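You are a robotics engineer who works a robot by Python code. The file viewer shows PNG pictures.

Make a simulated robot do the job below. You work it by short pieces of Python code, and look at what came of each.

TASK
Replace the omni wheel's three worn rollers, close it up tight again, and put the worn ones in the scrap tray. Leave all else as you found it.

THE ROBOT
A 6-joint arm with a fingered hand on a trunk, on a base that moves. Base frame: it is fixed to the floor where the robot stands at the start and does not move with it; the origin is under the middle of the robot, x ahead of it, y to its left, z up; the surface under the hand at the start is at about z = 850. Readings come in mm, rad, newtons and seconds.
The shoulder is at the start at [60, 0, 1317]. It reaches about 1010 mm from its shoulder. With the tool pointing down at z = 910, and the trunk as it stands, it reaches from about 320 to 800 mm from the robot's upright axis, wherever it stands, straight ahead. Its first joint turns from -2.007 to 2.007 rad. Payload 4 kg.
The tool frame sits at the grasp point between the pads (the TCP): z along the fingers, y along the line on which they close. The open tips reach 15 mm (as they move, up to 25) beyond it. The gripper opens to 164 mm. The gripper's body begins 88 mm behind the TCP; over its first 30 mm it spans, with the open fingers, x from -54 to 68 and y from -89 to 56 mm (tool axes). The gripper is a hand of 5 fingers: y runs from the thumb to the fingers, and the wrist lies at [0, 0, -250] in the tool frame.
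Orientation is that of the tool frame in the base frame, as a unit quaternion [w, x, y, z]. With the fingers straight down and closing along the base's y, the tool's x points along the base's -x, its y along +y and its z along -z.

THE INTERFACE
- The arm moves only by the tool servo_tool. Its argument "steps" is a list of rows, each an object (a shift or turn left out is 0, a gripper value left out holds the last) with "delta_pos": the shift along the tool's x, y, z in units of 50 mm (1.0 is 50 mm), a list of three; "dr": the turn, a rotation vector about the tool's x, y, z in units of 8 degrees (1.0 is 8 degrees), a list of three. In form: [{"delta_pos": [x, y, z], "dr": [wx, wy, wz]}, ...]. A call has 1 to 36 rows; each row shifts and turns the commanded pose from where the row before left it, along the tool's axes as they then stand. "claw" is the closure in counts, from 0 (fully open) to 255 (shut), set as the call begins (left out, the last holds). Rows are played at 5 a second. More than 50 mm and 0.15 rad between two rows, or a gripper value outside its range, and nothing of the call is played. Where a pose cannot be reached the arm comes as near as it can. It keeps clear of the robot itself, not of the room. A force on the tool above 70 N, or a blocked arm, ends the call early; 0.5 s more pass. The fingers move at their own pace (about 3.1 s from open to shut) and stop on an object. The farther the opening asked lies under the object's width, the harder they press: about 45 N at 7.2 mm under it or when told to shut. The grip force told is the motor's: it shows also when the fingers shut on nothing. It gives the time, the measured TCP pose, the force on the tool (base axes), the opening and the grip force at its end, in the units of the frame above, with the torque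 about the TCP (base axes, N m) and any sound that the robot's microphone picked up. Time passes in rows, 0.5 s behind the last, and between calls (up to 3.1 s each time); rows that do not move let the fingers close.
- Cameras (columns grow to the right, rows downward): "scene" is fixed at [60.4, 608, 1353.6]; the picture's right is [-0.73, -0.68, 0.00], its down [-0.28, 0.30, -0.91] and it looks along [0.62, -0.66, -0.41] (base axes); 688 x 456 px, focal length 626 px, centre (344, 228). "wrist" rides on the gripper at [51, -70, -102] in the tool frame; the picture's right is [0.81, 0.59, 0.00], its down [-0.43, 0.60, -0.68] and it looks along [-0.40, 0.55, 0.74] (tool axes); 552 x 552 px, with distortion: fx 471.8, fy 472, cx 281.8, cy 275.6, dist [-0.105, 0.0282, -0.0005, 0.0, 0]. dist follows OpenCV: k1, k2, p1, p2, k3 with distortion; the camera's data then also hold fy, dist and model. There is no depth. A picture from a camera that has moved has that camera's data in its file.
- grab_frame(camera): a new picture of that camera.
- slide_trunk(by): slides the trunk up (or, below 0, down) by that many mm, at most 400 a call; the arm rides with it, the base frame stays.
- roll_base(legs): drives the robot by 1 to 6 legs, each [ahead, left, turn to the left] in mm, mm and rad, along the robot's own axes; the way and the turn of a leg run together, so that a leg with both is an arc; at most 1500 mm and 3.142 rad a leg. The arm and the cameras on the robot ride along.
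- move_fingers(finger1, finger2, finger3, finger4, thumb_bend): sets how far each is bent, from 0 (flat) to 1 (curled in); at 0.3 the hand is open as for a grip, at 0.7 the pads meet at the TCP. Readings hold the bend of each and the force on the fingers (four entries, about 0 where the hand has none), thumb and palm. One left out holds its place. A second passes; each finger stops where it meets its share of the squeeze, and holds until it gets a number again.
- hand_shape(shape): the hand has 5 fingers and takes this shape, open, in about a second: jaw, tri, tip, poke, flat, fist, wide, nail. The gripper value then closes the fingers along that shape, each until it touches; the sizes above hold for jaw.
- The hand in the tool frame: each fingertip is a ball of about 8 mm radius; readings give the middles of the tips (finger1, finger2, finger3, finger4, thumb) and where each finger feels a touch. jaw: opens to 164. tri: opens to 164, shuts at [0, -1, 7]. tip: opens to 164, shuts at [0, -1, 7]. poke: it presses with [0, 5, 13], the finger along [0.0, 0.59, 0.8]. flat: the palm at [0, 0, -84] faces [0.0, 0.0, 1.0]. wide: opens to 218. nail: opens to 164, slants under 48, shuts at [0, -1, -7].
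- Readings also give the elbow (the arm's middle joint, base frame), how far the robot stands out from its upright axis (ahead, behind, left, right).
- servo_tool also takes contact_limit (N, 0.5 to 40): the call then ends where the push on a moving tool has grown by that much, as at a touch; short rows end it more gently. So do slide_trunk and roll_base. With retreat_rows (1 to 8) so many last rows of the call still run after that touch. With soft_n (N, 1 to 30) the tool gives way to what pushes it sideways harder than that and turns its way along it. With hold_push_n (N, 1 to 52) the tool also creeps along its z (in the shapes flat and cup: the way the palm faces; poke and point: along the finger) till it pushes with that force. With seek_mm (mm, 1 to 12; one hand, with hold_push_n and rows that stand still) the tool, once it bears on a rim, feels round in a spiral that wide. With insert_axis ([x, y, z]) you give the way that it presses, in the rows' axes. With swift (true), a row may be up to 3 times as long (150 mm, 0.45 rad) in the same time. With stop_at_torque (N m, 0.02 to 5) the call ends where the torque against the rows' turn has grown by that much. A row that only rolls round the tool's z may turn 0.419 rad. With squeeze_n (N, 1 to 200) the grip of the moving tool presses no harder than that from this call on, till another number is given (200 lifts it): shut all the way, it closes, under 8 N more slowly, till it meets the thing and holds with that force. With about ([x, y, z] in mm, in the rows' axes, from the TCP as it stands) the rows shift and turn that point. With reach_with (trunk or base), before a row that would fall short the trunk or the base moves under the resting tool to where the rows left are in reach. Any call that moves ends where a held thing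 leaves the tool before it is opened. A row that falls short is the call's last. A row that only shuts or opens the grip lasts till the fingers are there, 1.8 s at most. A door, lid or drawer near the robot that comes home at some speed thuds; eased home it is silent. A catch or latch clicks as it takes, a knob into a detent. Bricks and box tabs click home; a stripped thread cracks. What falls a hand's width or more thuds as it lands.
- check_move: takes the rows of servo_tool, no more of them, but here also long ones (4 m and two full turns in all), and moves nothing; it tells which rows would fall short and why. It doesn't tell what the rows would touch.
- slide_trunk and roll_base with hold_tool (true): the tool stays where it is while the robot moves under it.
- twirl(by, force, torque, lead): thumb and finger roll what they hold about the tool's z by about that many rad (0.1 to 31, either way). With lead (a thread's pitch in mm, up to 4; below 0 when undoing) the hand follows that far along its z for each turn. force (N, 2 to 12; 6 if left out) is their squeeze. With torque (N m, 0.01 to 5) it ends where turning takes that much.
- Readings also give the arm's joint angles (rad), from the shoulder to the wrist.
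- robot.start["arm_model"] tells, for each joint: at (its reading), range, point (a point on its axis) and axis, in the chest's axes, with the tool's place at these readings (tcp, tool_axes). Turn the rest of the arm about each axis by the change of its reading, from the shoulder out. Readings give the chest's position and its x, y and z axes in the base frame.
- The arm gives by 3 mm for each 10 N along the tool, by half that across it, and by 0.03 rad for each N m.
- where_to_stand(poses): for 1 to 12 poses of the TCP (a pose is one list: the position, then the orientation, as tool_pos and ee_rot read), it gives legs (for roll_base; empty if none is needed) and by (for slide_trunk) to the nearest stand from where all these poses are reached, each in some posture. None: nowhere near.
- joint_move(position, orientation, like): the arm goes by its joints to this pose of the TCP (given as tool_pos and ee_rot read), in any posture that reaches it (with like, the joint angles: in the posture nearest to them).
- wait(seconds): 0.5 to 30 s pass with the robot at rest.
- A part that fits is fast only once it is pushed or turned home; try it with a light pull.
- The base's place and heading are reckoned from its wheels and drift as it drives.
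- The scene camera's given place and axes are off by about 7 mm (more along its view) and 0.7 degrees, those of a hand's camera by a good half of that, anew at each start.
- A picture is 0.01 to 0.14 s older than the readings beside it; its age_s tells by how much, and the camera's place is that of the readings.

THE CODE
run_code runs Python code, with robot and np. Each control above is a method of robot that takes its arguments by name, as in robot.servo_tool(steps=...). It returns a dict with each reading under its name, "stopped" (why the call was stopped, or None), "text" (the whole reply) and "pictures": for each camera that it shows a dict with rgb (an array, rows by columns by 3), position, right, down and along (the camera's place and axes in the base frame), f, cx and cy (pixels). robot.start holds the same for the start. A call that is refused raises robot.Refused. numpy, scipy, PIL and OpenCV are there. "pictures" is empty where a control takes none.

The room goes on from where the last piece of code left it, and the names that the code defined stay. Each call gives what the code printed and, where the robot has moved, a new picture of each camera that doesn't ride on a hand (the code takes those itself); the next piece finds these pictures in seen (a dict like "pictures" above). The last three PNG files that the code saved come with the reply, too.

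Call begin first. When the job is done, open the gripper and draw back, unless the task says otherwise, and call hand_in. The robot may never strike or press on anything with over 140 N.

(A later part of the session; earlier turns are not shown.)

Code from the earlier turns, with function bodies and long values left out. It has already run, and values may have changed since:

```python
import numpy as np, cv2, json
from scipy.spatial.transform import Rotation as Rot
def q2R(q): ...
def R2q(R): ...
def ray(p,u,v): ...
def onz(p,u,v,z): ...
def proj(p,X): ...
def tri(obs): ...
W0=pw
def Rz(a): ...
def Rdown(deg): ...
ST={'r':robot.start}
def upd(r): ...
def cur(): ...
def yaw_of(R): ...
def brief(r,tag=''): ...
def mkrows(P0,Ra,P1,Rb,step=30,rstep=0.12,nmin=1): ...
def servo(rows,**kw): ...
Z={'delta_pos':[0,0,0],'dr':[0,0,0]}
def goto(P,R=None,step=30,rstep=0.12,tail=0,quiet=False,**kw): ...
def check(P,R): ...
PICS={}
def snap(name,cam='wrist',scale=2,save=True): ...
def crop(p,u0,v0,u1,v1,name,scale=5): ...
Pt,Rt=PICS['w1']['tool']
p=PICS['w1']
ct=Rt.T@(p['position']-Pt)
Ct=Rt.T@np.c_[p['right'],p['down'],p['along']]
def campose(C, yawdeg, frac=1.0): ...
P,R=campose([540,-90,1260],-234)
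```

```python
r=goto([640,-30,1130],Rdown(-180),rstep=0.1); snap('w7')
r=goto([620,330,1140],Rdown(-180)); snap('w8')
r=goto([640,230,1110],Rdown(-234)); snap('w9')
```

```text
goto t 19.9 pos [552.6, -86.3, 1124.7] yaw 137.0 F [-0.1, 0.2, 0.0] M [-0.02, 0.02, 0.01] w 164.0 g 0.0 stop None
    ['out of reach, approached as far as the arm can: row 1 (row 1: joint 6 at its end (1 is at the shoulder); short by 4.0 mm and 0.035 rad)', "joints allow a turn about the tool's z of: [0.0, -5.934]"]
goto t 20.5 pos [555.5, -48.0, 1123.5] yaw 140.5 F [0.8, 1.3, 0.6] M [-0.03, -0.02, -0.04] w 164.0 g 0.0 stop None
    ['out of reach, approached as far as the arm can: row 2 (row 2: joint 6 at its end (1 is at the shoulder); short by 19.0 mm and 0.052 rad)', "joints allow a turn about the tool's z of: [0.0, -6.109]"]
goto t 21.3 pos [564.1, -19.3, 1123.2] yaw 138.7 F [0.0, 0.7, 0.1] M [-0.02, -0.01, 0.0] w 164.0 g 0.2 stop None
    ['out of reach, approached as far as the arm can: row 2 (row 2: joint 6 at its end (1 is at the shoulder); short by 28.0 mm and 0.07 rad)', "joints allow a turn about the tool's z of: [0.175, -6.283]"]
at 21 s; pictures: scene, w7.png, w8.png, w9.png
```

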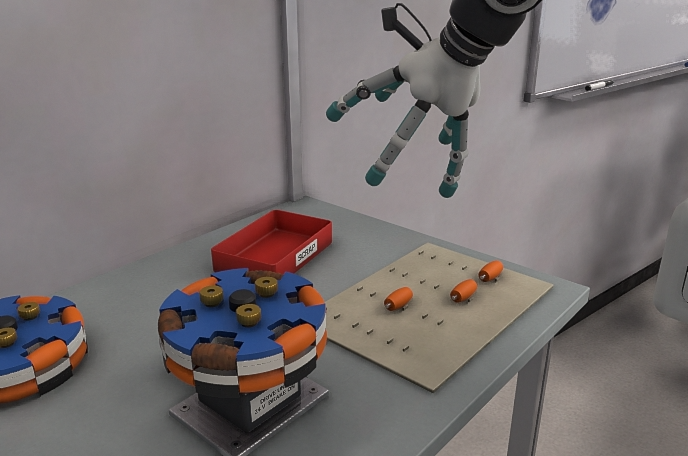

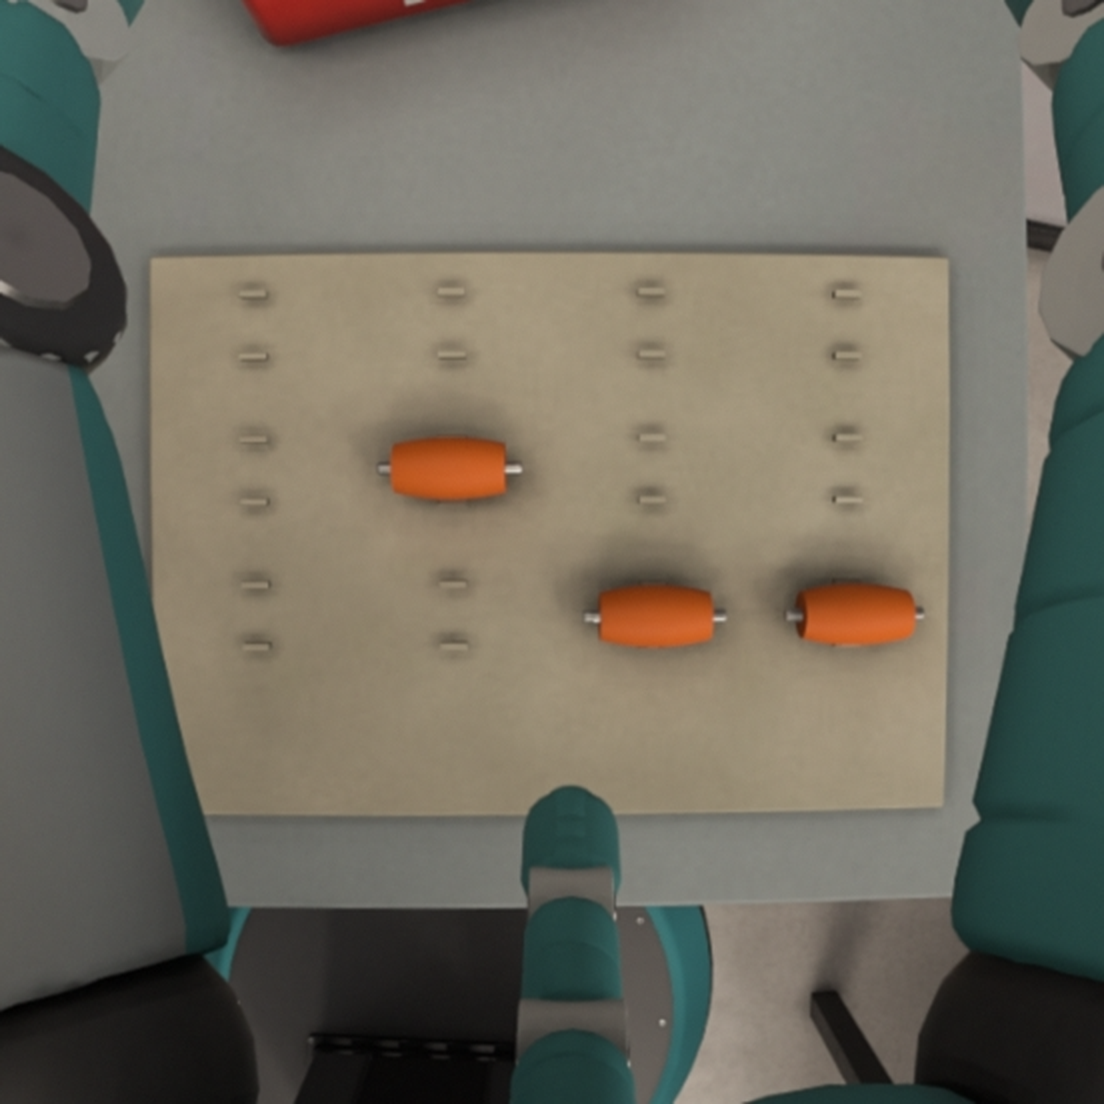

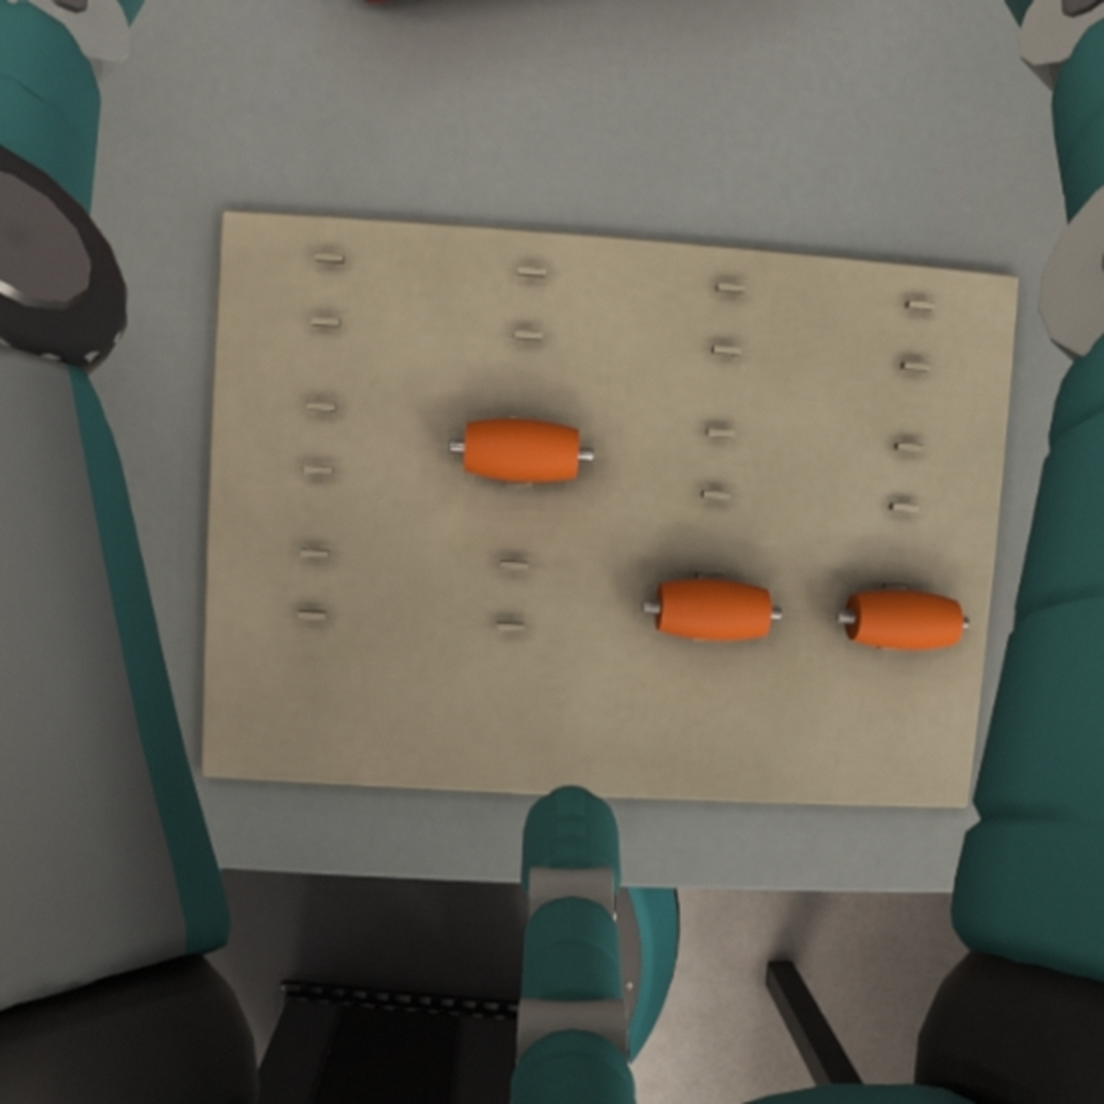

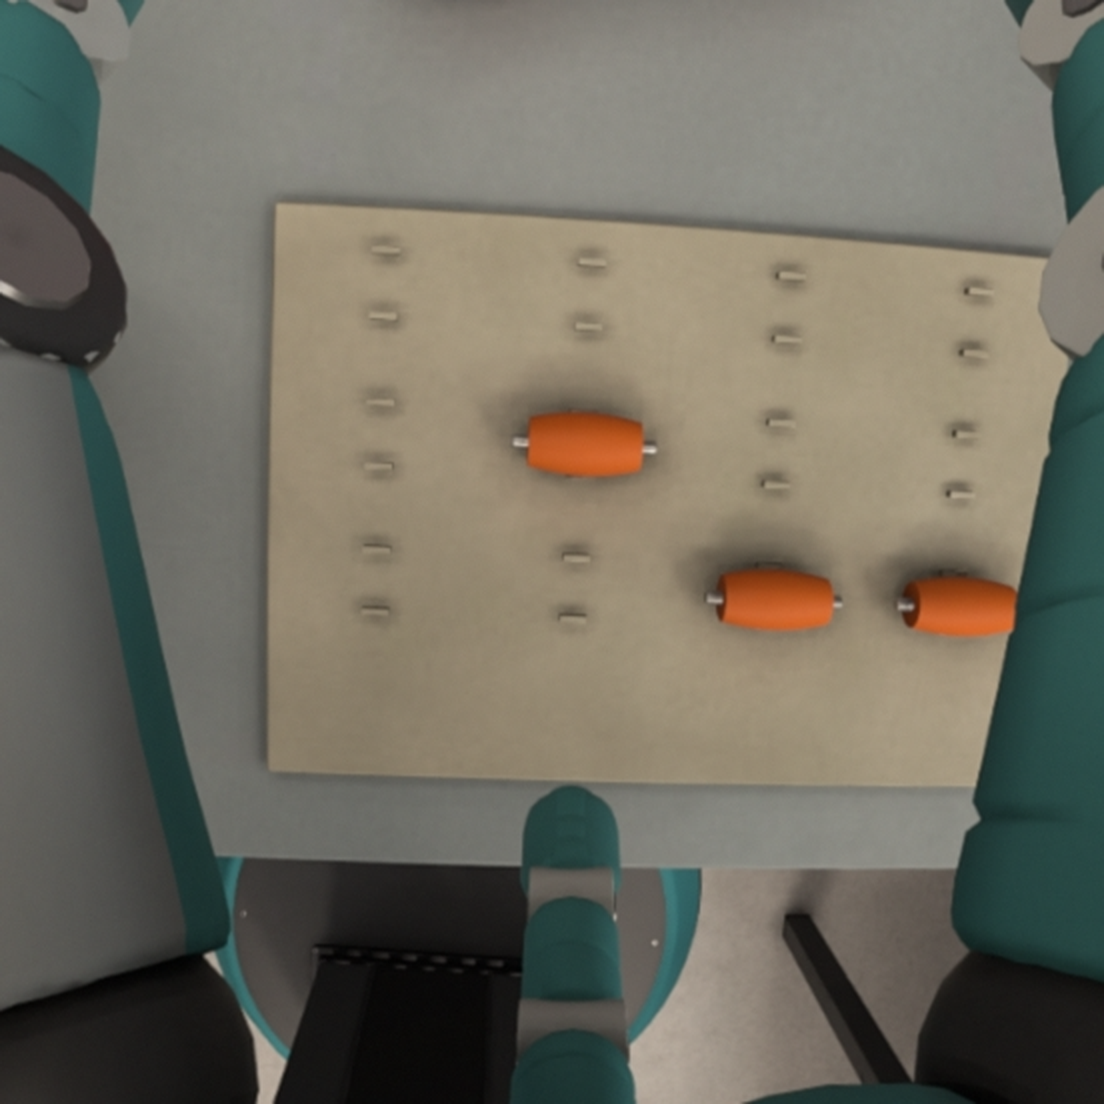

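```python
class Halt(Exception): pass
def goto(P,R=None,step=30,rstep=0.12,tail=0,quiet=False,ok_stop=False,pre=True,**kw):
    P0,Ra=cur()
    if R is None: R=Ra
    rows=mkrows(P0,Ra,P,R,step,rstep)+[Z]*tail
    if pre and len(rows)<=36:
        t=robot.check_move(steps=rows)['text']
        if not t.startswith('every row'): raise Halt(t)
    while rows:
        r=servo(rows[:36],**kw); rows=rows[36:]
        if r['stopped'] or 'out of reach' in r['text']: break
    if not quiet or r['stopped']: brief(r,'goto')
    if 'out of reach' in r['text']: raise Halt(r['text'])
    if r['stopped'] and not ok_stop: raise Halt(r['stopped'])
    return r
print(ST['r']['joint angles'])
P0,Ra=cur()
r=goto(P0+[0,0,20],Ra@Rz(-1.2)); print(r['joint angles'])
r=goto([640,-30,1100],Rdown(-180),rstep=0.1); snap('w7'); print(r['joint angles'])
r=goto([620,330,1140],Rdown(-180)); snap('w8'); print(r['joint angles'])
r=goto([670,230,1110],Rdown(-230)); snap('w9'); print(r['joint angles'])
```

```text
[0.059, 0.22, 0.0, 2.368, -0.66, -0.066, 3.0]
goto t 23.6 pos [563.9, -19.8, 1142.3] yaw -162.0 F [0.9, -0.4, 0.9] M [0.01, 0.0, -0.02] w 164.0 g 0.1 stop None
    ["joints allow a turn about the tool's z of: [0.524, -6.283]"]
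[0.056, 0.168, 0.0, 2.368, -1.44, -0.033, 2.588]
Traceback (most recent call last):
  File "code8", line 20, in <module>
    r=goto([640,-30,1100],Rdown(-180),rstep=0.1); snap('w7'); print(r['joint angles'])
  File "code8", line 9, in goto
    if not t.startswith('every row'): raise Halt(t)
                                      ^^^^^^^^^^^^^
Halt: would fall short: row 1, 2, 3, 4, 5, 6, 7, 8 (row 1: the arm can't take that pose from this posture; short by 10.0 mm and 0.087 rad; another posture of the arm reaches the last pose; with reach_with the robot looks for a place from which the rows are in reach)
fingertips at the last pose, as now bent (base frame): [[724.0, -2.0, 1093.0], [692.0, -102.0, 1093.0], [586.0, -102.0, 1093.0], [554.0, -1.0, 1093.0], [640.0, 61.0, 1093.0]]
at 24 s; pictures: scene
```

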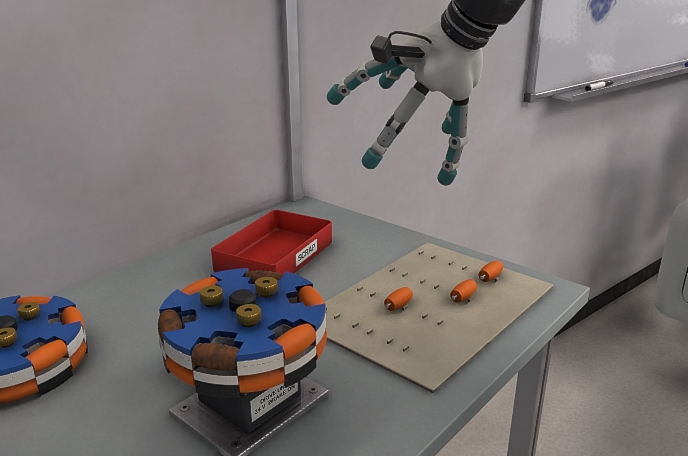

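```python
r=upd(robot.joint_move(position=[600,-40,1160],orientation=R2q(Rdown(-180)),like=[0.06,0.45,0,1.8,0,0.9,1.5])); brief(r); print(r['joint angles'])
r=goto([660,-10,1060],Rdown(-180),rstep=0.1); snap('w7'); print(r['joint angles'])
r=goto([640,0,1150],Rdown(-180))
r=goto([620,330,1140],Rdown(-180)); snap('w8'); print(r['joint angles'])
r=goto([670,230,1110],Rdown(-230)); snap('w9'); print(r['joint angles'])
```

```text
t 26.5 pos [599.7, -40.4, 1160.1] yaw 179.9 F [0.0, 0.3, -0.1] M [0.01, -0.02, 0.02] w 164.0 g 0.0 stop None
[0.075, 0.45, 0.0, 1.747, 0.0, 0.941, 1.497]
goto t 28.0 pos [661.6, -9.6, 1060.7] yaw -179.7 F [-0.3, -0.6, 0.8] M [-0.03, 0.0, 0.0] w 164.0 g 0.1 stop None
    ["joints allow a turn about the tool's z of: [1.396, -4.538]"]
[0.016, 0.754, 0.0, 1.532, -0.002, 0.859, 1.552]
goto t 29.3 pos [638.4, -0.5, 1148.8] yaw 179.8 F [0.4, -0.1, 0.0] M [0.01, 0.04, 0.0] w 164.0 g 0.0 stop None
    ["joints allow a turn about the tool's z of: [1.396, -4.538]"]
goto t 32.3 pos [620.0, 329.8, 1140.3] yaw 179.8 F [-0.3, -1.3, -0.4] M [0.03, 0.0, -0.01] w 164.0 g 0.1 stop None
    ["joints allow a turn about the tool's z of: [0.873, -5.061]"]
[-0.531, 0.759, 0.0, 1.297, 0.002, 1.082, 2.105]
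goto t 34.4 pos [671.1, 230.4, 1108.9] yaw 129.9 F [0.7, 0.1, 0.0] M [-0.01, 0.02, 0.01] w 164.0 g 0.0 stop None
    ["joints allow a turn about the tool's z of: [0.175, -5.76]"]
[-0.36, 0.813, 0.0, 1.285, 0.002, 1.051, 2.801]
at 34 s; pictures: scene, w7.png, w8.png, w9.png
```

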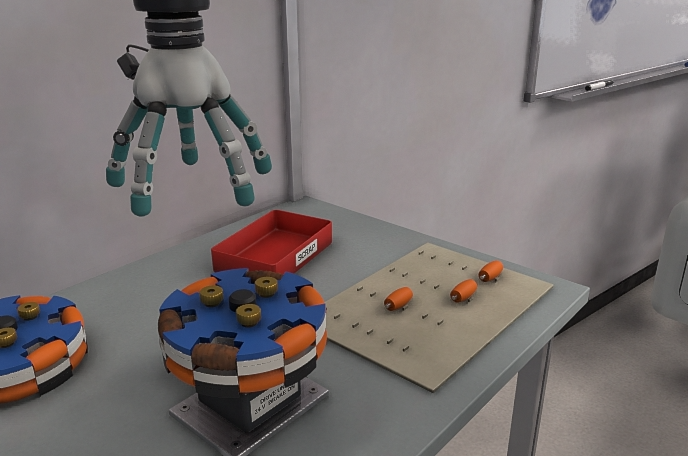

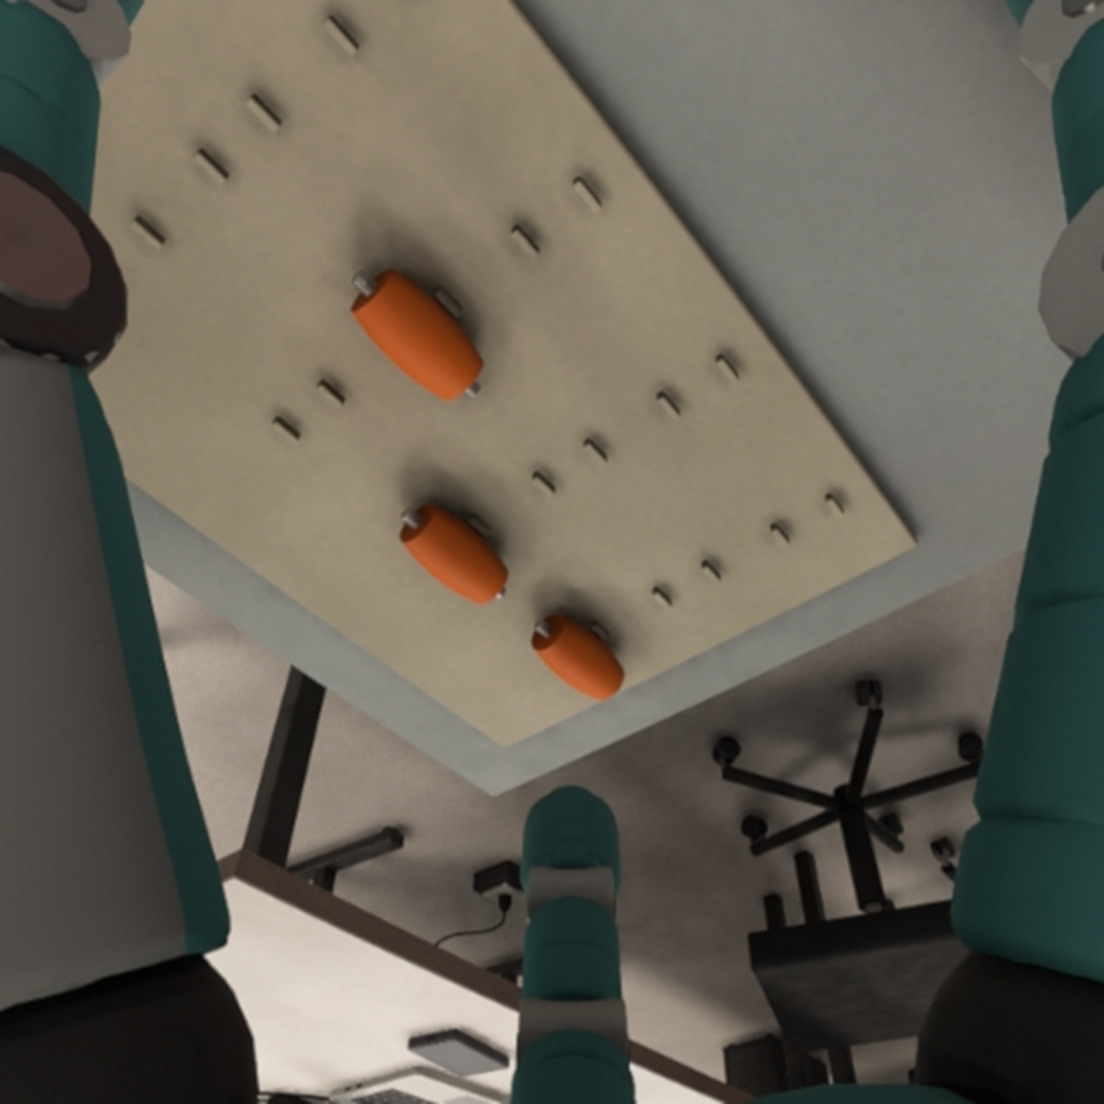

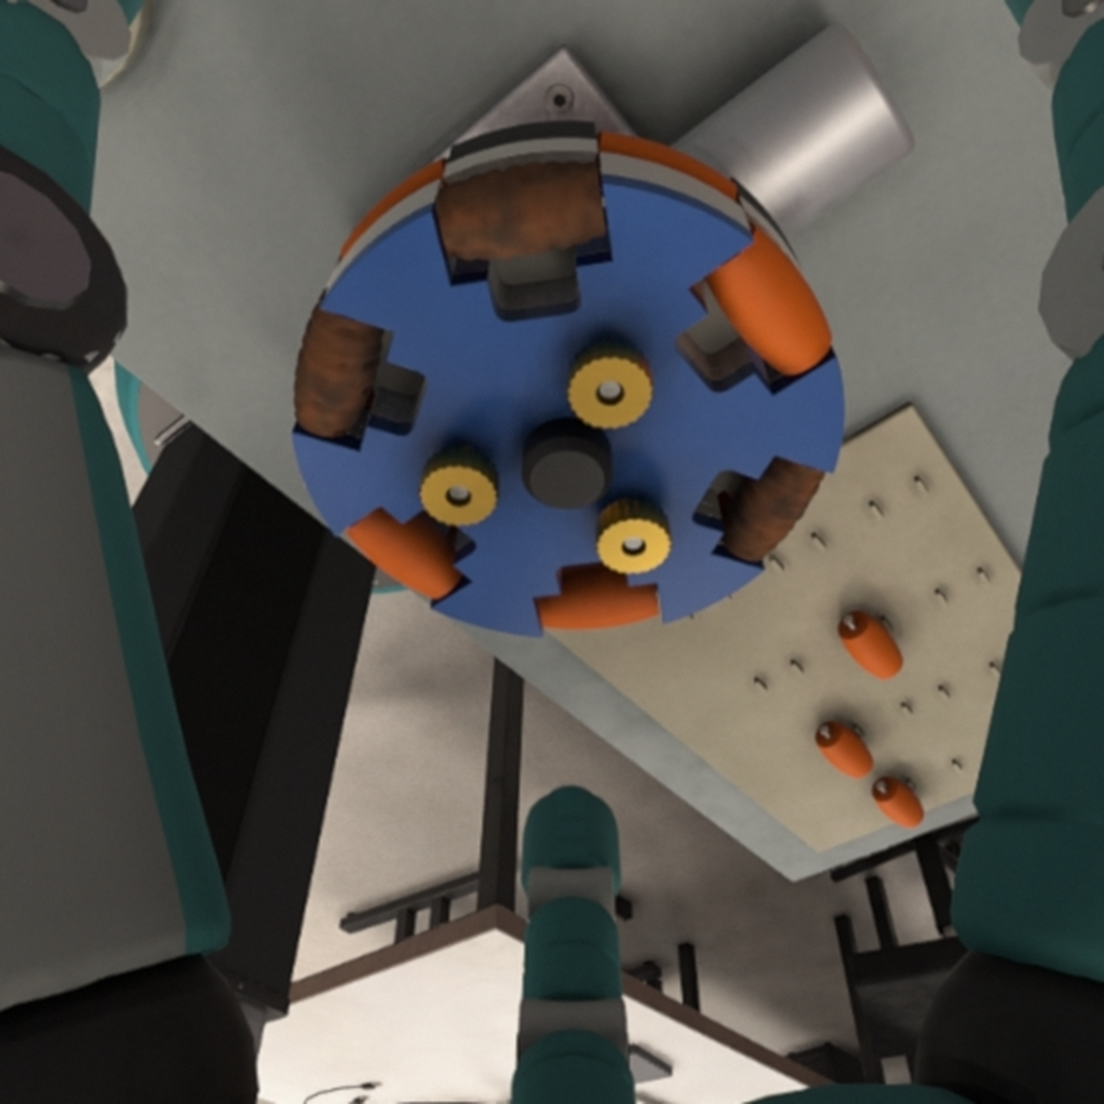

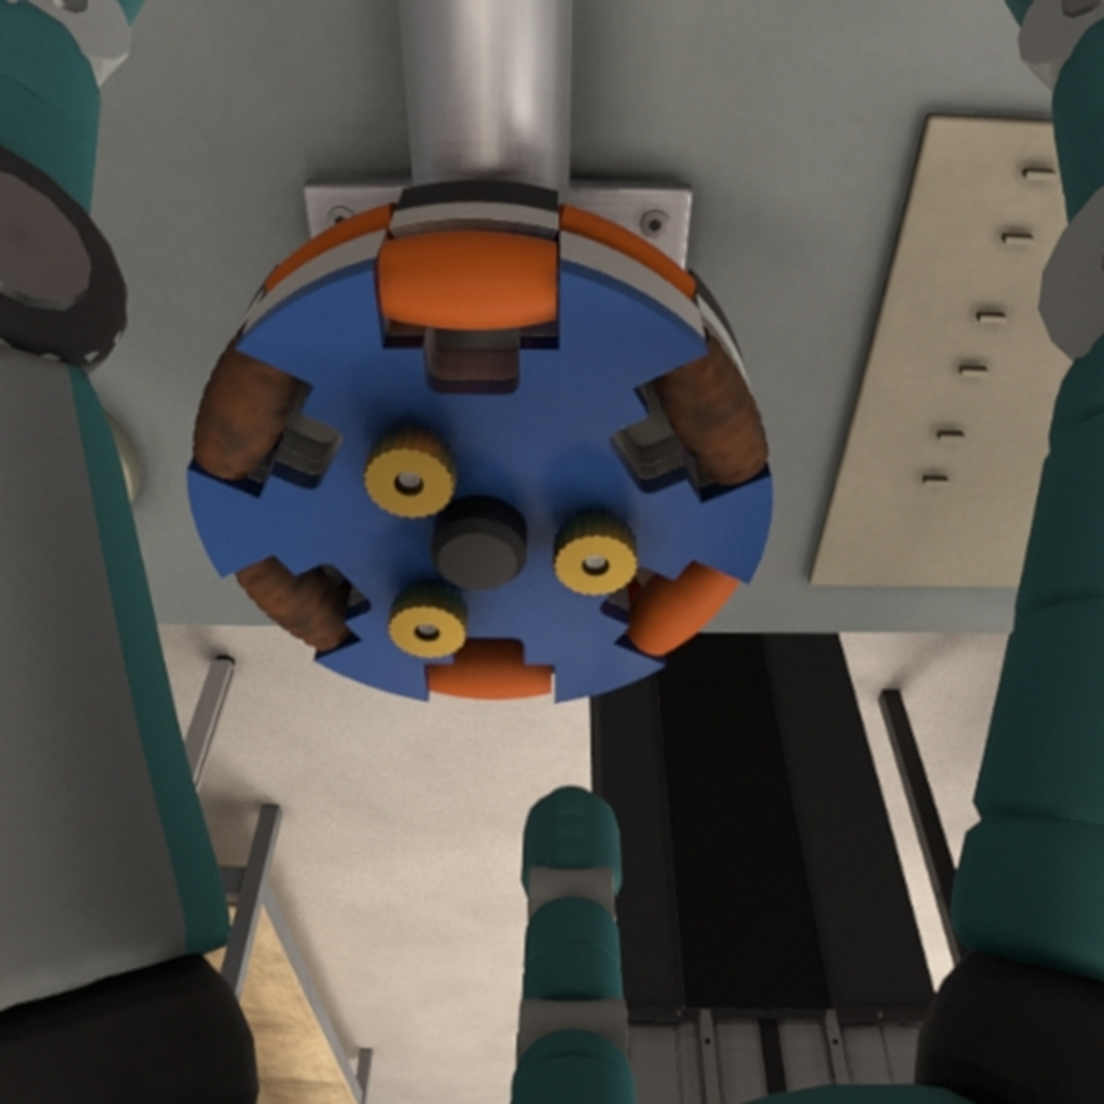

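```python
from scipy.optimize import least_squares
W0['tool']=(np.array(robot.start['tool_pos']),q2R(robot.start['ee_rot'])); PICS['w0']=W0
OBS={
'w5':dict(A=(469,478),B=(655,572),C=(481,686),K=(535,578),N0a=(598,296),N0b=(447,306),N1a=(326,386),N1b=(256,521),N2a=(263,665),N2b=(348,793),N3a=(478,859),N3b=(628,851),N4a=(750,771),N4b=(819,635),N5a=(812,490),N5b=(727,362),FL=(881,361),NL=(909,883)),
'w3':dict(A=(590,419),C=(428,550),B=(622,625),K=(547,531),N0a=(811,419),N0b=(716,302),N1a=(581,246),N1b=(432,270),N2a=(318,363),N2b=(262,504),N3a=(284,647),N3b=(381,767),N4a=(516,819),N4b=(666,795),N5a=(780,703),N5b=(836,561),FL=(923,689)),
'w1':dict(B=(542,586),C=(699,627),A=(569,695),K=(603,629),FL=(221,291),N1a=(575,749),N1b=(681,739),N2a=(770,697),N2b=(835,624),N0a=(398,671),N0b=(477,727),S4=(591,274),S1=(439,389)),
'w2':dict(C=(529,417),B=(471,550),A=(643,530),K=(547,497),N5a=(419,617),N5b=(530,646),N0a=(639,634),N0b=(738,582),N1a=(797,499),N4a=(290,452),S3=(594,141)),
'w8':dict(A=(610,392),C=(459,494),B=(634,544),K=(566,476),FL=(911,404),NR=(820,851),N4a=(542,636),N4b=(663,622),N5a=(765,568),N5b=(834,473),N3b=(433,606),N3a=(334,536),N2b=(294,432),S2=(559,99)),
'w9':dict(A=(409,482),B=(595,563),C=(428,630),K=(479,556),FL=(928,116),NL=(811,583),N3a=(429,701),N3b=(555,703),N4a=(666,661),N4b=(751,583),N2a=(221,576),N2b=(315,659),N1b=(190,470),N5a=(771,476),S1=(654,223)),
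'w6':dict(FL=(153,286),FR=(941,249),NR=(966,800),p00=(254,316),p10=(448,305),p11=(451,366),p20=(646,295),p21=(649,356),p22=(652,439),p23=(656,502),p30=(841,288),p31=(845,349),p32=(849,431),p33=(853,493),p14=(461,594),p15=(464,657),p02=(258,459),p03=(261,521),p04=(265,602),p05=(269,664),p01=(256,377)),
'w7':dict(FR=(916,541),NR=(505,747),p10=(586,193),p11=(525,240),p20=(727,367),p21=(667,404),p22=(595,449),p23=(543,484),p30=(834,503),p31=(779,533),p32=(710,570),p33=(661,597),p14=(330,393),p15=(286,429),p02=(341,35),p03=(264,112),p04=(211,165),p05=(148,233)),
'w0':dict(FR=(390,209),FL=(803,641),p30=(491,269),p31=(539,234),p32=(604,181),p33=(656,141),p20=(610,396),p21=(654,366),p22=(717,323),p23=(768,290),p10=(707,503),p11=(751,477),p14=(923,377),p15=(975,347),p00=(788,590),p01=(829,569),p02=(885,541),p03=(930,516),p04=(991,484)),
'w4':dict(S2=(795,794),S3=(645,914)),
}
def corr(p,x):
    q=dict(p); M=np.c_[p['right'],p['down'],p['along']]
    U,_,Vt=np.linalg.svd(M); M=U@Vt
    q['position']=p['position']+M@x[:3]; M2=M@Rot.from_rotvec(x[3:6]).as_matrix()
    q['right'],q['down'],q['along']=M2.T; return q
h=lambda uv:(uv[0]/2-0.25,uv[1]/2-0.25)
names=sorted({n for o in OBS.values() for n in o}); names=[n for n in names if sum(n in o for o in OBS.values())>1]
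X0=np.array([tri([(PICS[k],*h(o[n])) for k,o in OBS.items() if n in o])[0] for n in names])
keys=list(OBS)
def res(x,ps=0.3):
    out=[]; X=x[6+6*len(keys):].reshape(-1,3)
    for j,k in enumerate(keys):
        e=x[6+6*j:12+6*j]; q=corr(corr(PICS[k],x[:6]),e); o=OBS[k]
        for n in o:
            if n in names: out+=list((proj(q,X[names.index(n)])[0]-h(o[n]))/0.5)
        out+=list(e[:3]/ps)+list(e[3:]/0.001)
    out+=list(x[:3]/4)+list(x[3:6]/0.008)
    return np.array(out)
sol=least_squares(res,np.r_[np.zeros(6+6*len(keys)),X0.ravel()],x_scale='jac',loss='soft_l1')
CX=sol.x[:6]; print('cam corr',CX[:3],np.degrees(CX[3:]),'rms',np.sqrt(np.mean(sol.fun**2)))
for j,k in enumerate(keys): e=sol.x[6+6*j:12+6*j]; print(k,e[:3],np.degrees(e[3:]))
PT=dict(zip(names,sol.x[6+6*len(keys):].reshape(-1,3)))
for n in names: print(n,PT[n])
```

```text
cam corr [ 0.46  0.53 -3.23] [ 0.33 -0.31 -0.01] rms 5.761422650585253
w5 [-0.22 -1.47  0.07] [ 0.06 -0.11 -0.03]
w3 [ 0.22  0.3  -0.18] [-0.05  0.09  0.01]
w1 [ 0.09 -0.05  0.13] [0.01 0.05 0.03]
w2 [-0.46 -0.04 -0.06] [ 0.   -0.23  0.01]
w8 [-0.06  0.12 -0.  ] [-0.13  0.02  0.03]
w9 [-0.17  0.02  0.02] [-0.01 -0.03  0.  ]
w6 [0.19 0.14 0.27] [-0.04  0.05 -0.  ]
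w7 [ 0.11  0.01 -0.82] [ 0.04  0.03 -0.16]
w0 [ 0.1  -0.02  0.05] [ 0.03 -0.06  0.03]
w4 [ 0.03 -0.08  0.02] [ 0.03  0.01 -0.01]
A [ 591.2   271.44 1003.7 ]
B [ 562.94  216.   1003.55]
C [ 529.02  268.13 1003.58]
FL [658.61  96.3  854.6 ]
FR [ 677.19 -252.2   852.04]
K [ 560.95  251.74 1000.74]
N0a [650.15 232.08 988.6 ]
N0b [647.48 280.19 988.75]
N1a [622.46 318.98 989.09]
N1b [579.64 341.15 988.85]
N2a [533.48 339.48 987.86]
N2b [492.48 312.58 988.08]
N3a [471.41 271.38 988.28]
N3b [474.25 222.96 988.16]
N4a [499.34 184.05 987.53]
N4b [542.43 162.15 987.68]
N5a [588.74 164.56 988.22]
N5b [629.66 190.96 988.19]
NL [415.39  83.07 854.65]
NR [ 433.66 -264.16  854.67]
S1 [610.64 193.55 859.6 ]
S2 [603.89 316.12 862.5 ]
S3 [512.46 309.05 857.45]
p00 [644.44  49.59 856.17]
p01 [617.55  48.09 856.51]
p02 [587.94  58.38 821.93]
p03 [556.73  53.56 831.41]
p04 [518.7   54.66 821.91]
p05 [488.42  39.94 813.64]
p10 [648.07 -35.83 858.27]
p11 [621.5  -37.33 857.82]
p14 [523.87 -42.4  858.69]
p15 [497.11 -43.84 858.77]
p20 [ 652.74 -121.01  857.7 ]
p21 [ 626.11 -122.36  857.79]
p22 [ 590.67 -124.14  857.01]
p23 [ 563.56 -125.76  858.15]
p30 [ 657.38 -205.96  856.99]
p31 [ 630.47 -206.87  858.  ]
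p32 [ 594.92 -209.04  857.47]
p33 [ 568.25 -210.49  858.17]
at 34 s; pictures: none, as the robot has not moved
```

```python
for n in ('p02','p03','p04','p05'): OBS['w7'].pop(n)
def ba():
    global names,keys,CX,PT,sol
    names=sorted({n for o in OBS.values() for n in o}); names=[n for n in names if sum(n in o for o in OBS.values())>1]
    X0=np.array([tri([(PICS[k],*h(o[n])) for k,o in OBS.items() if n in o])[0] for n in names]); keys=list(OBS)
    sol=least_squares(res,np.r_[np.zeros(6+6*len(keys)),X0.ravel()],x_scale='jac',loss='soft_l1')
    CX=sol.x[:6]; print('cam corr',CX[:3],np.degrees(CX[3:]),'rms',np.sqrt(np.mean(sol.fun**2)))
    PT=dict(zip(names,sol.x[6+6*len(keys):].reshape(-1,3)))
    for j,k in enumerate(keys):
        e=sol.x[6+6*j:12+6*j]; q=corr(corr(PICS[k],CX),e)
        bad={n:np.round(proj(q,PT[n])[0]-h(uv),1).tolist() for n,uv in OBS[k].items() if n in PT and np.abs(proj(q,PT[n])[0]-h(uv)).max()>0.8}
        print(k,e[:3],np.degrees(e[3:]),bad)
ba()
for n in names: print(n,PT[n])
for k in keys:
    P,R=PICS[k]['tool']; print(k,R.T@(PICS[k]['position']-P))
r=upd(robot.wait(seconds=1)); brief(r)
```

```text
cam corr [ 0.25 -0.8  -2.84] [ 0.16 -0.28  0.07] rms 0.7381372119945481
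w5 [-0.31 -1.05  0.06] [ 0.1  -0.11 -0.04] {}
w3 [ 0.33  0.44 -0.15] [-0.04  0.09  0.  ] {'N0a': [0.9, -0.4], 'N0b': [0.3, -0.8], 'N2a': [-0.2, -1.1]}
w1 [ 0.11 -0.04  0.15] [0.01 0.04 0.02] {'K': [0.1, 1.7], 'N2b': [-2.1, -0.2]}
w2 [-0.37 -0.03 -0.07] [ 0.01 -0.2   0.01] {}
w8 [-0.01  0.16  0.01] [-0.08  0.02  0.02] {'N3b': [-0.9, 0.8], 'N3a': [1.3, -0.3]}
w9 [-0.22  0.02  0.  ] [-0.   -0.04  0.01] {'N4b': [-1.5, -0.2]}
w6 [0.15 0.16 0.05] [-0.06  0.03 -0.05] {}
w7 [ 0.06 -0.09 -0.13] [ 0.02  0.02 -0.  ] {}
w0 [ 0.09 -0.01  0.04] [ 0.01 -0.01  0.03] {'FL': [-0.9, -0.3]}
w4 [ 0.04 -0.09  0.02] [ 0.03  0.01 -0.01] {}
A [ 591.46  271.62 1003.14]
B [ 563.11  216.19 1003.02]
C [ 529.23  268.39 1003.02]
FL [658.36  96.42 854.79]
FR [ 676.52 -251.77  852.87]
K [ 561.15  251.94 1000.2 ]
N0a [650.37 232.15 988.19]
N0b [647.68 280.25 988.44]
N1a [622.72 319.09 988.73]
N1b [579.99 341.3  988.39]
N2a [533.81 339.72 987.41]
N2b [492.75 312.86 987.58]
N3a [471.61 271.7  987.89]
N3b [474.41 223.26 987.87]
N4a [499.42 184.31 987.06]
N4b [542.52 162.35 987.33]
N5a [588.86 164.76 987.85]
N5b [629.78 191.11 987.87]
NL [415.19  83.44 854.94]
NR [ 433.57 -263.63  855.28]
S1 [610.59 193.64 859.64]
S2 [603.81 315.63 860.86]
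S3 [512.48 309.6  858.94]
p00 [643.93  48.99 857.87]
p01 [617.2   47.57 858.12]
p02 [581.88  46.05 858.69]
p03 [554.92  45.04 857.27]
p04 [519.73  43.25 857.24]
p10 [648.07 -35.85 858.77]
p11 [621.59 -37.3  858.23]
p14 [524.06 -42.14 858.71]
p15 [497.3  -43.54 858.71]
p20 [ 652.48 -120.81  858.22]
p21 [ 625.91 -122.1   858.23]
p22 [ 590.6  -123.88  857.35]
p23 [ 563.54 -125.47  858.41]
p30 [ 656.91 -205.57  857.62]
p31 [ 630.1  -206.49  858.56]
p32 [ 594.66 -208.64  857.97]
p33 [ 568.06 -210.08  858.61]
w5 [  49.59  -70.61 -102.24]
w3 [ 51.39 -70.84 -99.79]
w1 [  50.8  -69.7 -100.8]
w2 [  52.45  -68.92 -102.47]
w8 [  51.51  -72.21 -101.25]
w9 [  50.    -71.84 -101.93]
w6 [ 49.82 -71.16 -99.97]
w7 [ 51.24 -71.69 -99.9 ]
w0 [  51.9  -69.9 -102.3]
w4 [  50.27  -70.84 -101.64]
 t 35.4 pos [671.2, 230.6, 1109.2] yaw 130.1 F [0.3, -0.3, 0.1] M [0.01, 0.0, 0.01] w 164.0 g 0.0 stop None
    ['mean force: [0.15, 0.05, -0.04]']
at 35 s; pictures: scene
```

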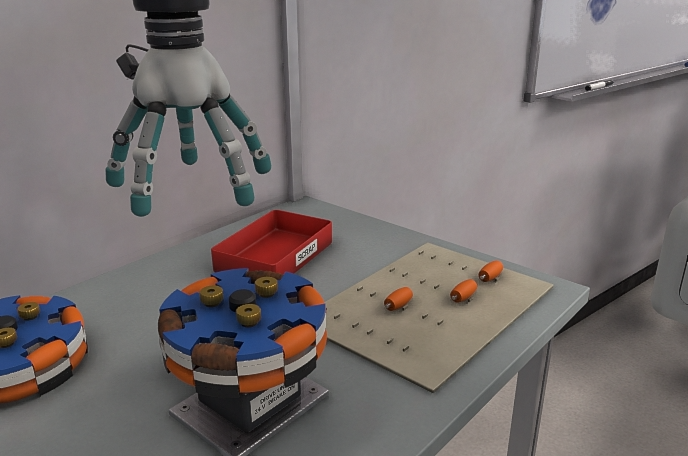

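```python
r=goto([560,200,1120],Rdown(-140),quiet=True)
r=upd(robot.hand_shape(shape='tip')); print(r['fingertips'],r['gripper_width'],r['bend'])
for c in (100,160,190,215,235):
    r=servo([Z]*6,claw=c); print(c,r['gripper_width'],r['fingertips'],r['bend'],r['tool_pos'])
    if c==190: snap('a1'); snap('a2','scene')
```

```text
[[111.1, -35.9, -8.7], [53.1, 73.9, 7.5], [-53.1, 73.1, 7.2], [-111.9, -36.3, -9.4], [0.2, -90.2, 6.5]] 164.0 [0.01, 0.3, 0.3, 0.0, 0.27]
100 99.0 [[111.9, -37.1, -11.0], [34.0, 46.5, 6.5], [-33.7, 45.5, 7.4], [-112.8, -36.7, -10.9], [0.1, -57.2, 7.3]] [0.0, 0.46, 0.46, 0.0, 0.46] [557.4, 200.4, 1119.7]
160 63.2 [[111.9, -37.1, -11.0], [23.3, 31.1, 5.6], [-22.2, 30.9, 6.2], [-112.8, -36.7, -10.9], [0.4, -38.7, 5.1]] [0.0, 0.55, 0.55, 0.0, 0.55] [557.4, 200.4, 1119.7]
190 40.9 [[111.8, -37.0, -10.9], [16.6, 22.8, 6.4], [-17.4, 22.6, 6.6], [-112.0, -37.5, -11.5], [-0.2, -28.6, 5.7]] [0.0, 0.6, 0.6, 0.0, 0.6] [557.4, 200.4, 1119.7]
215 26.0 [[112.7, -36.3, -11.1], [11.7, 16.6, 5.9], [-12.3, 17.1, 6.4], [-113.3, -37.0, -10.5], [-0.5, -21.6, 6.5]] [0.0, 0.64, 0.64, 0.0, 0.64] [557.4, 200.4, 1119.7]
235 13.4 [[112.7, -37.6, -11.2], [9.3, 12.6, 7.0], [-8.9, 11.4, 6.4], [-108.8, -35.4, -8.6], [-1.0, -13.6, 5.7]] [0.0, 0.67, 0.67, 0.05, 0.66] [557.4, 200.4, 1119.7]
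at 50 s; pictures: scene, a1.png, a2.png
```

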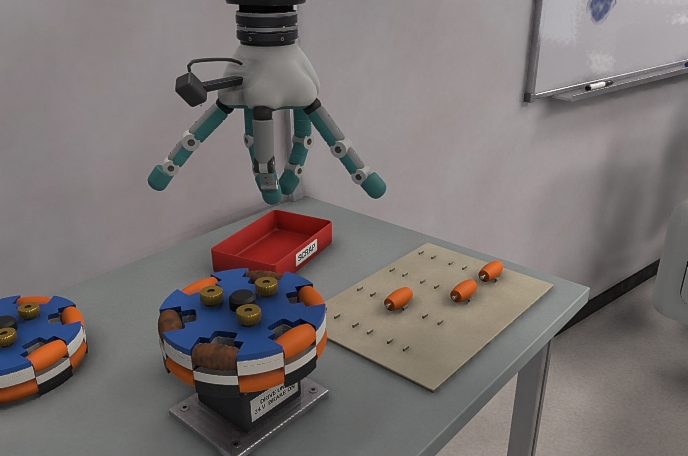

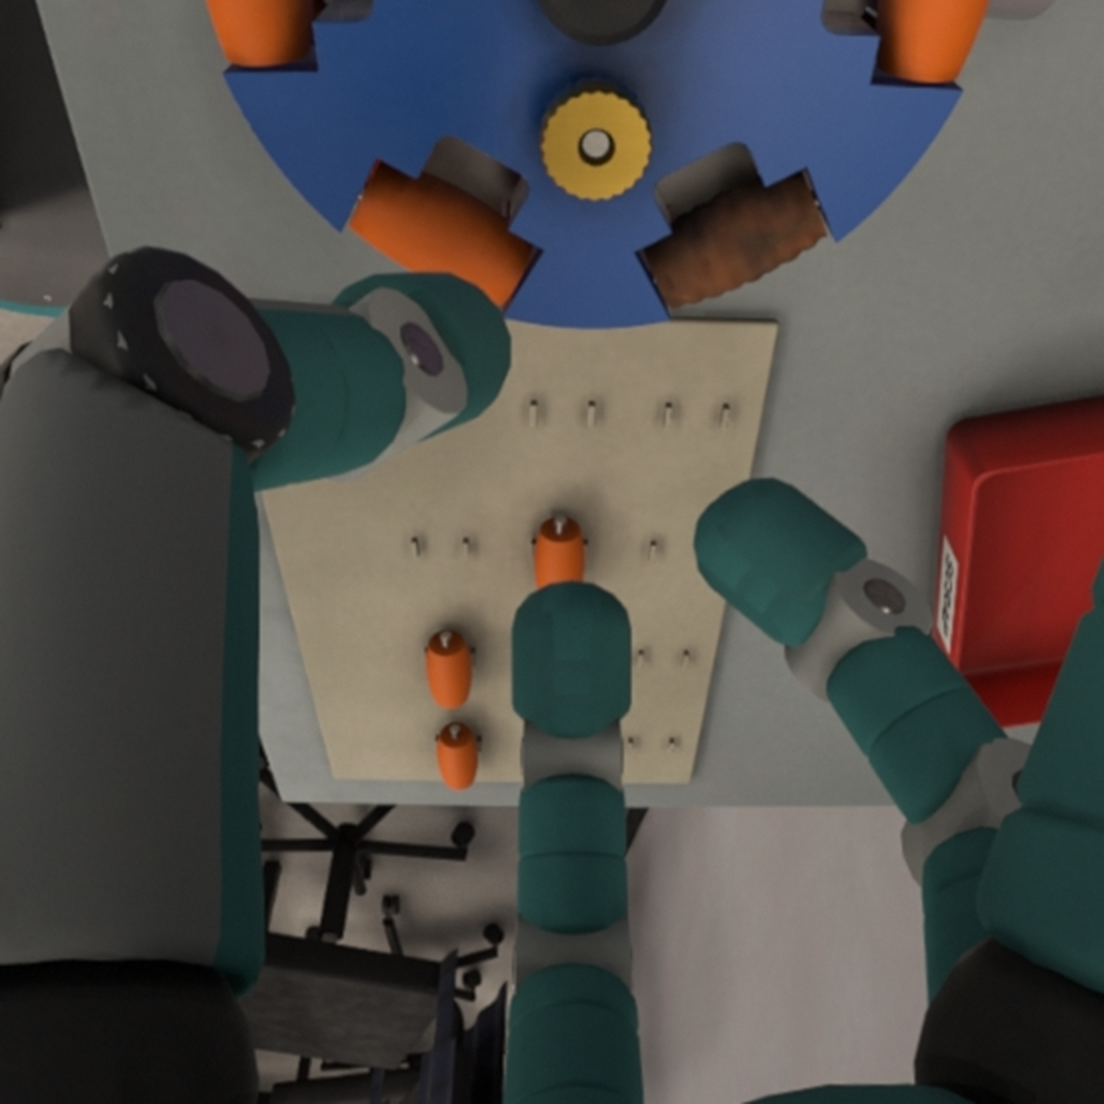

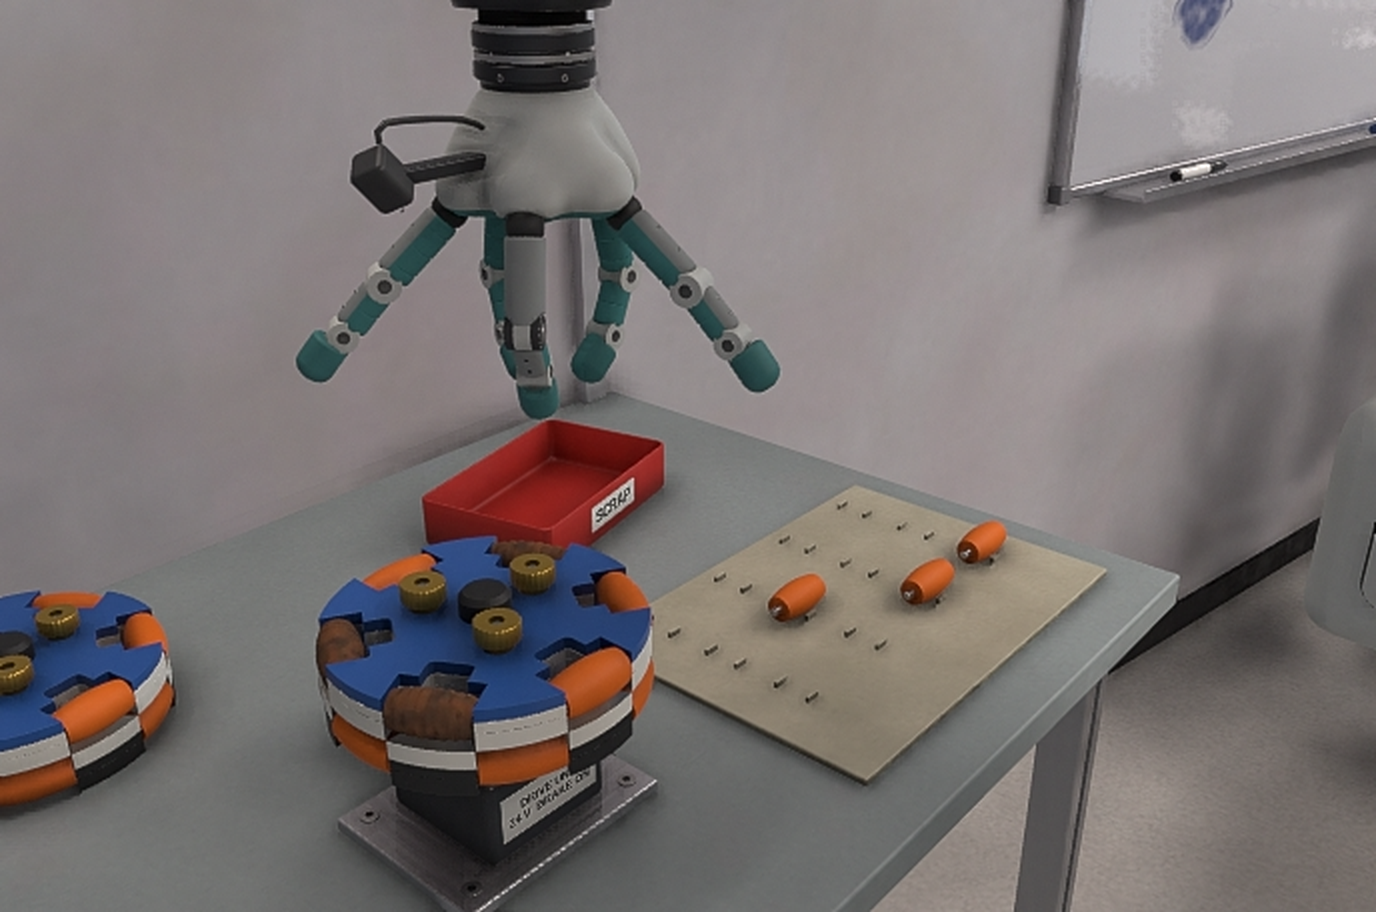

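```python
r=upd(robot.hand_shape(shape='nail')); print(r['fingertips'],r['gripper_width'],r['bend'])
for c in (160,180,195,215,235):
    r=servo([Z]*6,claw=c); print(c,r['gripper_width'],r['fingertips'],r['bend'],r['tool_pos'])
    if c==215: snap('a1'); p=snap('a2','scene',save=False); crop(p,140,60,400,330,'a2',4)
```

```text
[[112.7, -37.6, -11.2], [51.7, 71.0, 7.8], [-51.4, 70.7, 7.8], [-108.8, -35.4, -8.6], [0.2, -88.3, 6.4]] 155.3 [0.0, 0.31, 0.31, 0.05, 0.32]
160 59.9 [[111.6, -35.5, -10.9], [22.1, 31.5, -0.1], [-21.9, 31.4, 0.1], [-110.3, -34.5, -7.4], [0.4, -38.1, -0.1]] [0.0, 0.57, 0.57, 0.04, 0.49] [557.4, 200.4, 1119.7]
180 48.7 [[112.7, -35.9, -10.6], [18.9, 26.2, -6.8], [-19.0, 25.9, -8.5], [-109.9, -35.2, -8.0], [0.0, -31.7, -8.0]] [0.0, 0.62, 0.62, 0.0, 0.52] [557.4, 200.4, 1119.7]
195 38.8 [[111.8, -37.4, -10.2], [15.9, 22.4, -8.0], [-16.1, 22.1, -7.8], [-112.4, -35.5, -10.7], [0.1, -28.1, -7.9]] [0.0, 0.66, 0.66, 0.0, 0.55] [557.4, 200.4, 1119.7]
215 25.2 [[109.5, -34.2, -8.1], [12.7, 16.5, -8.0], [-11.7, 16.0, -7.8], [-111.0, -36.2, -9.4], [-0.1, -20.6, -6.8]] [0.02, 0.7, 0.7, 0.0, 0.58] [557.4, 200.4, 1119.7]
235 12.7 [[113.0, -37.3, -11.1], [8.2, 9.9, -7.3], [-7.7, 11.4, -8.2], [-111.0, -36.2, -9.4], [0.2, -14.0, -7.5]] [0.0, 0.73, 0.73, 0.0, 0.61] [557.4, 200.4, 1119.7]
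at 62 s; pictures: scene, a1.png, a2.png
```

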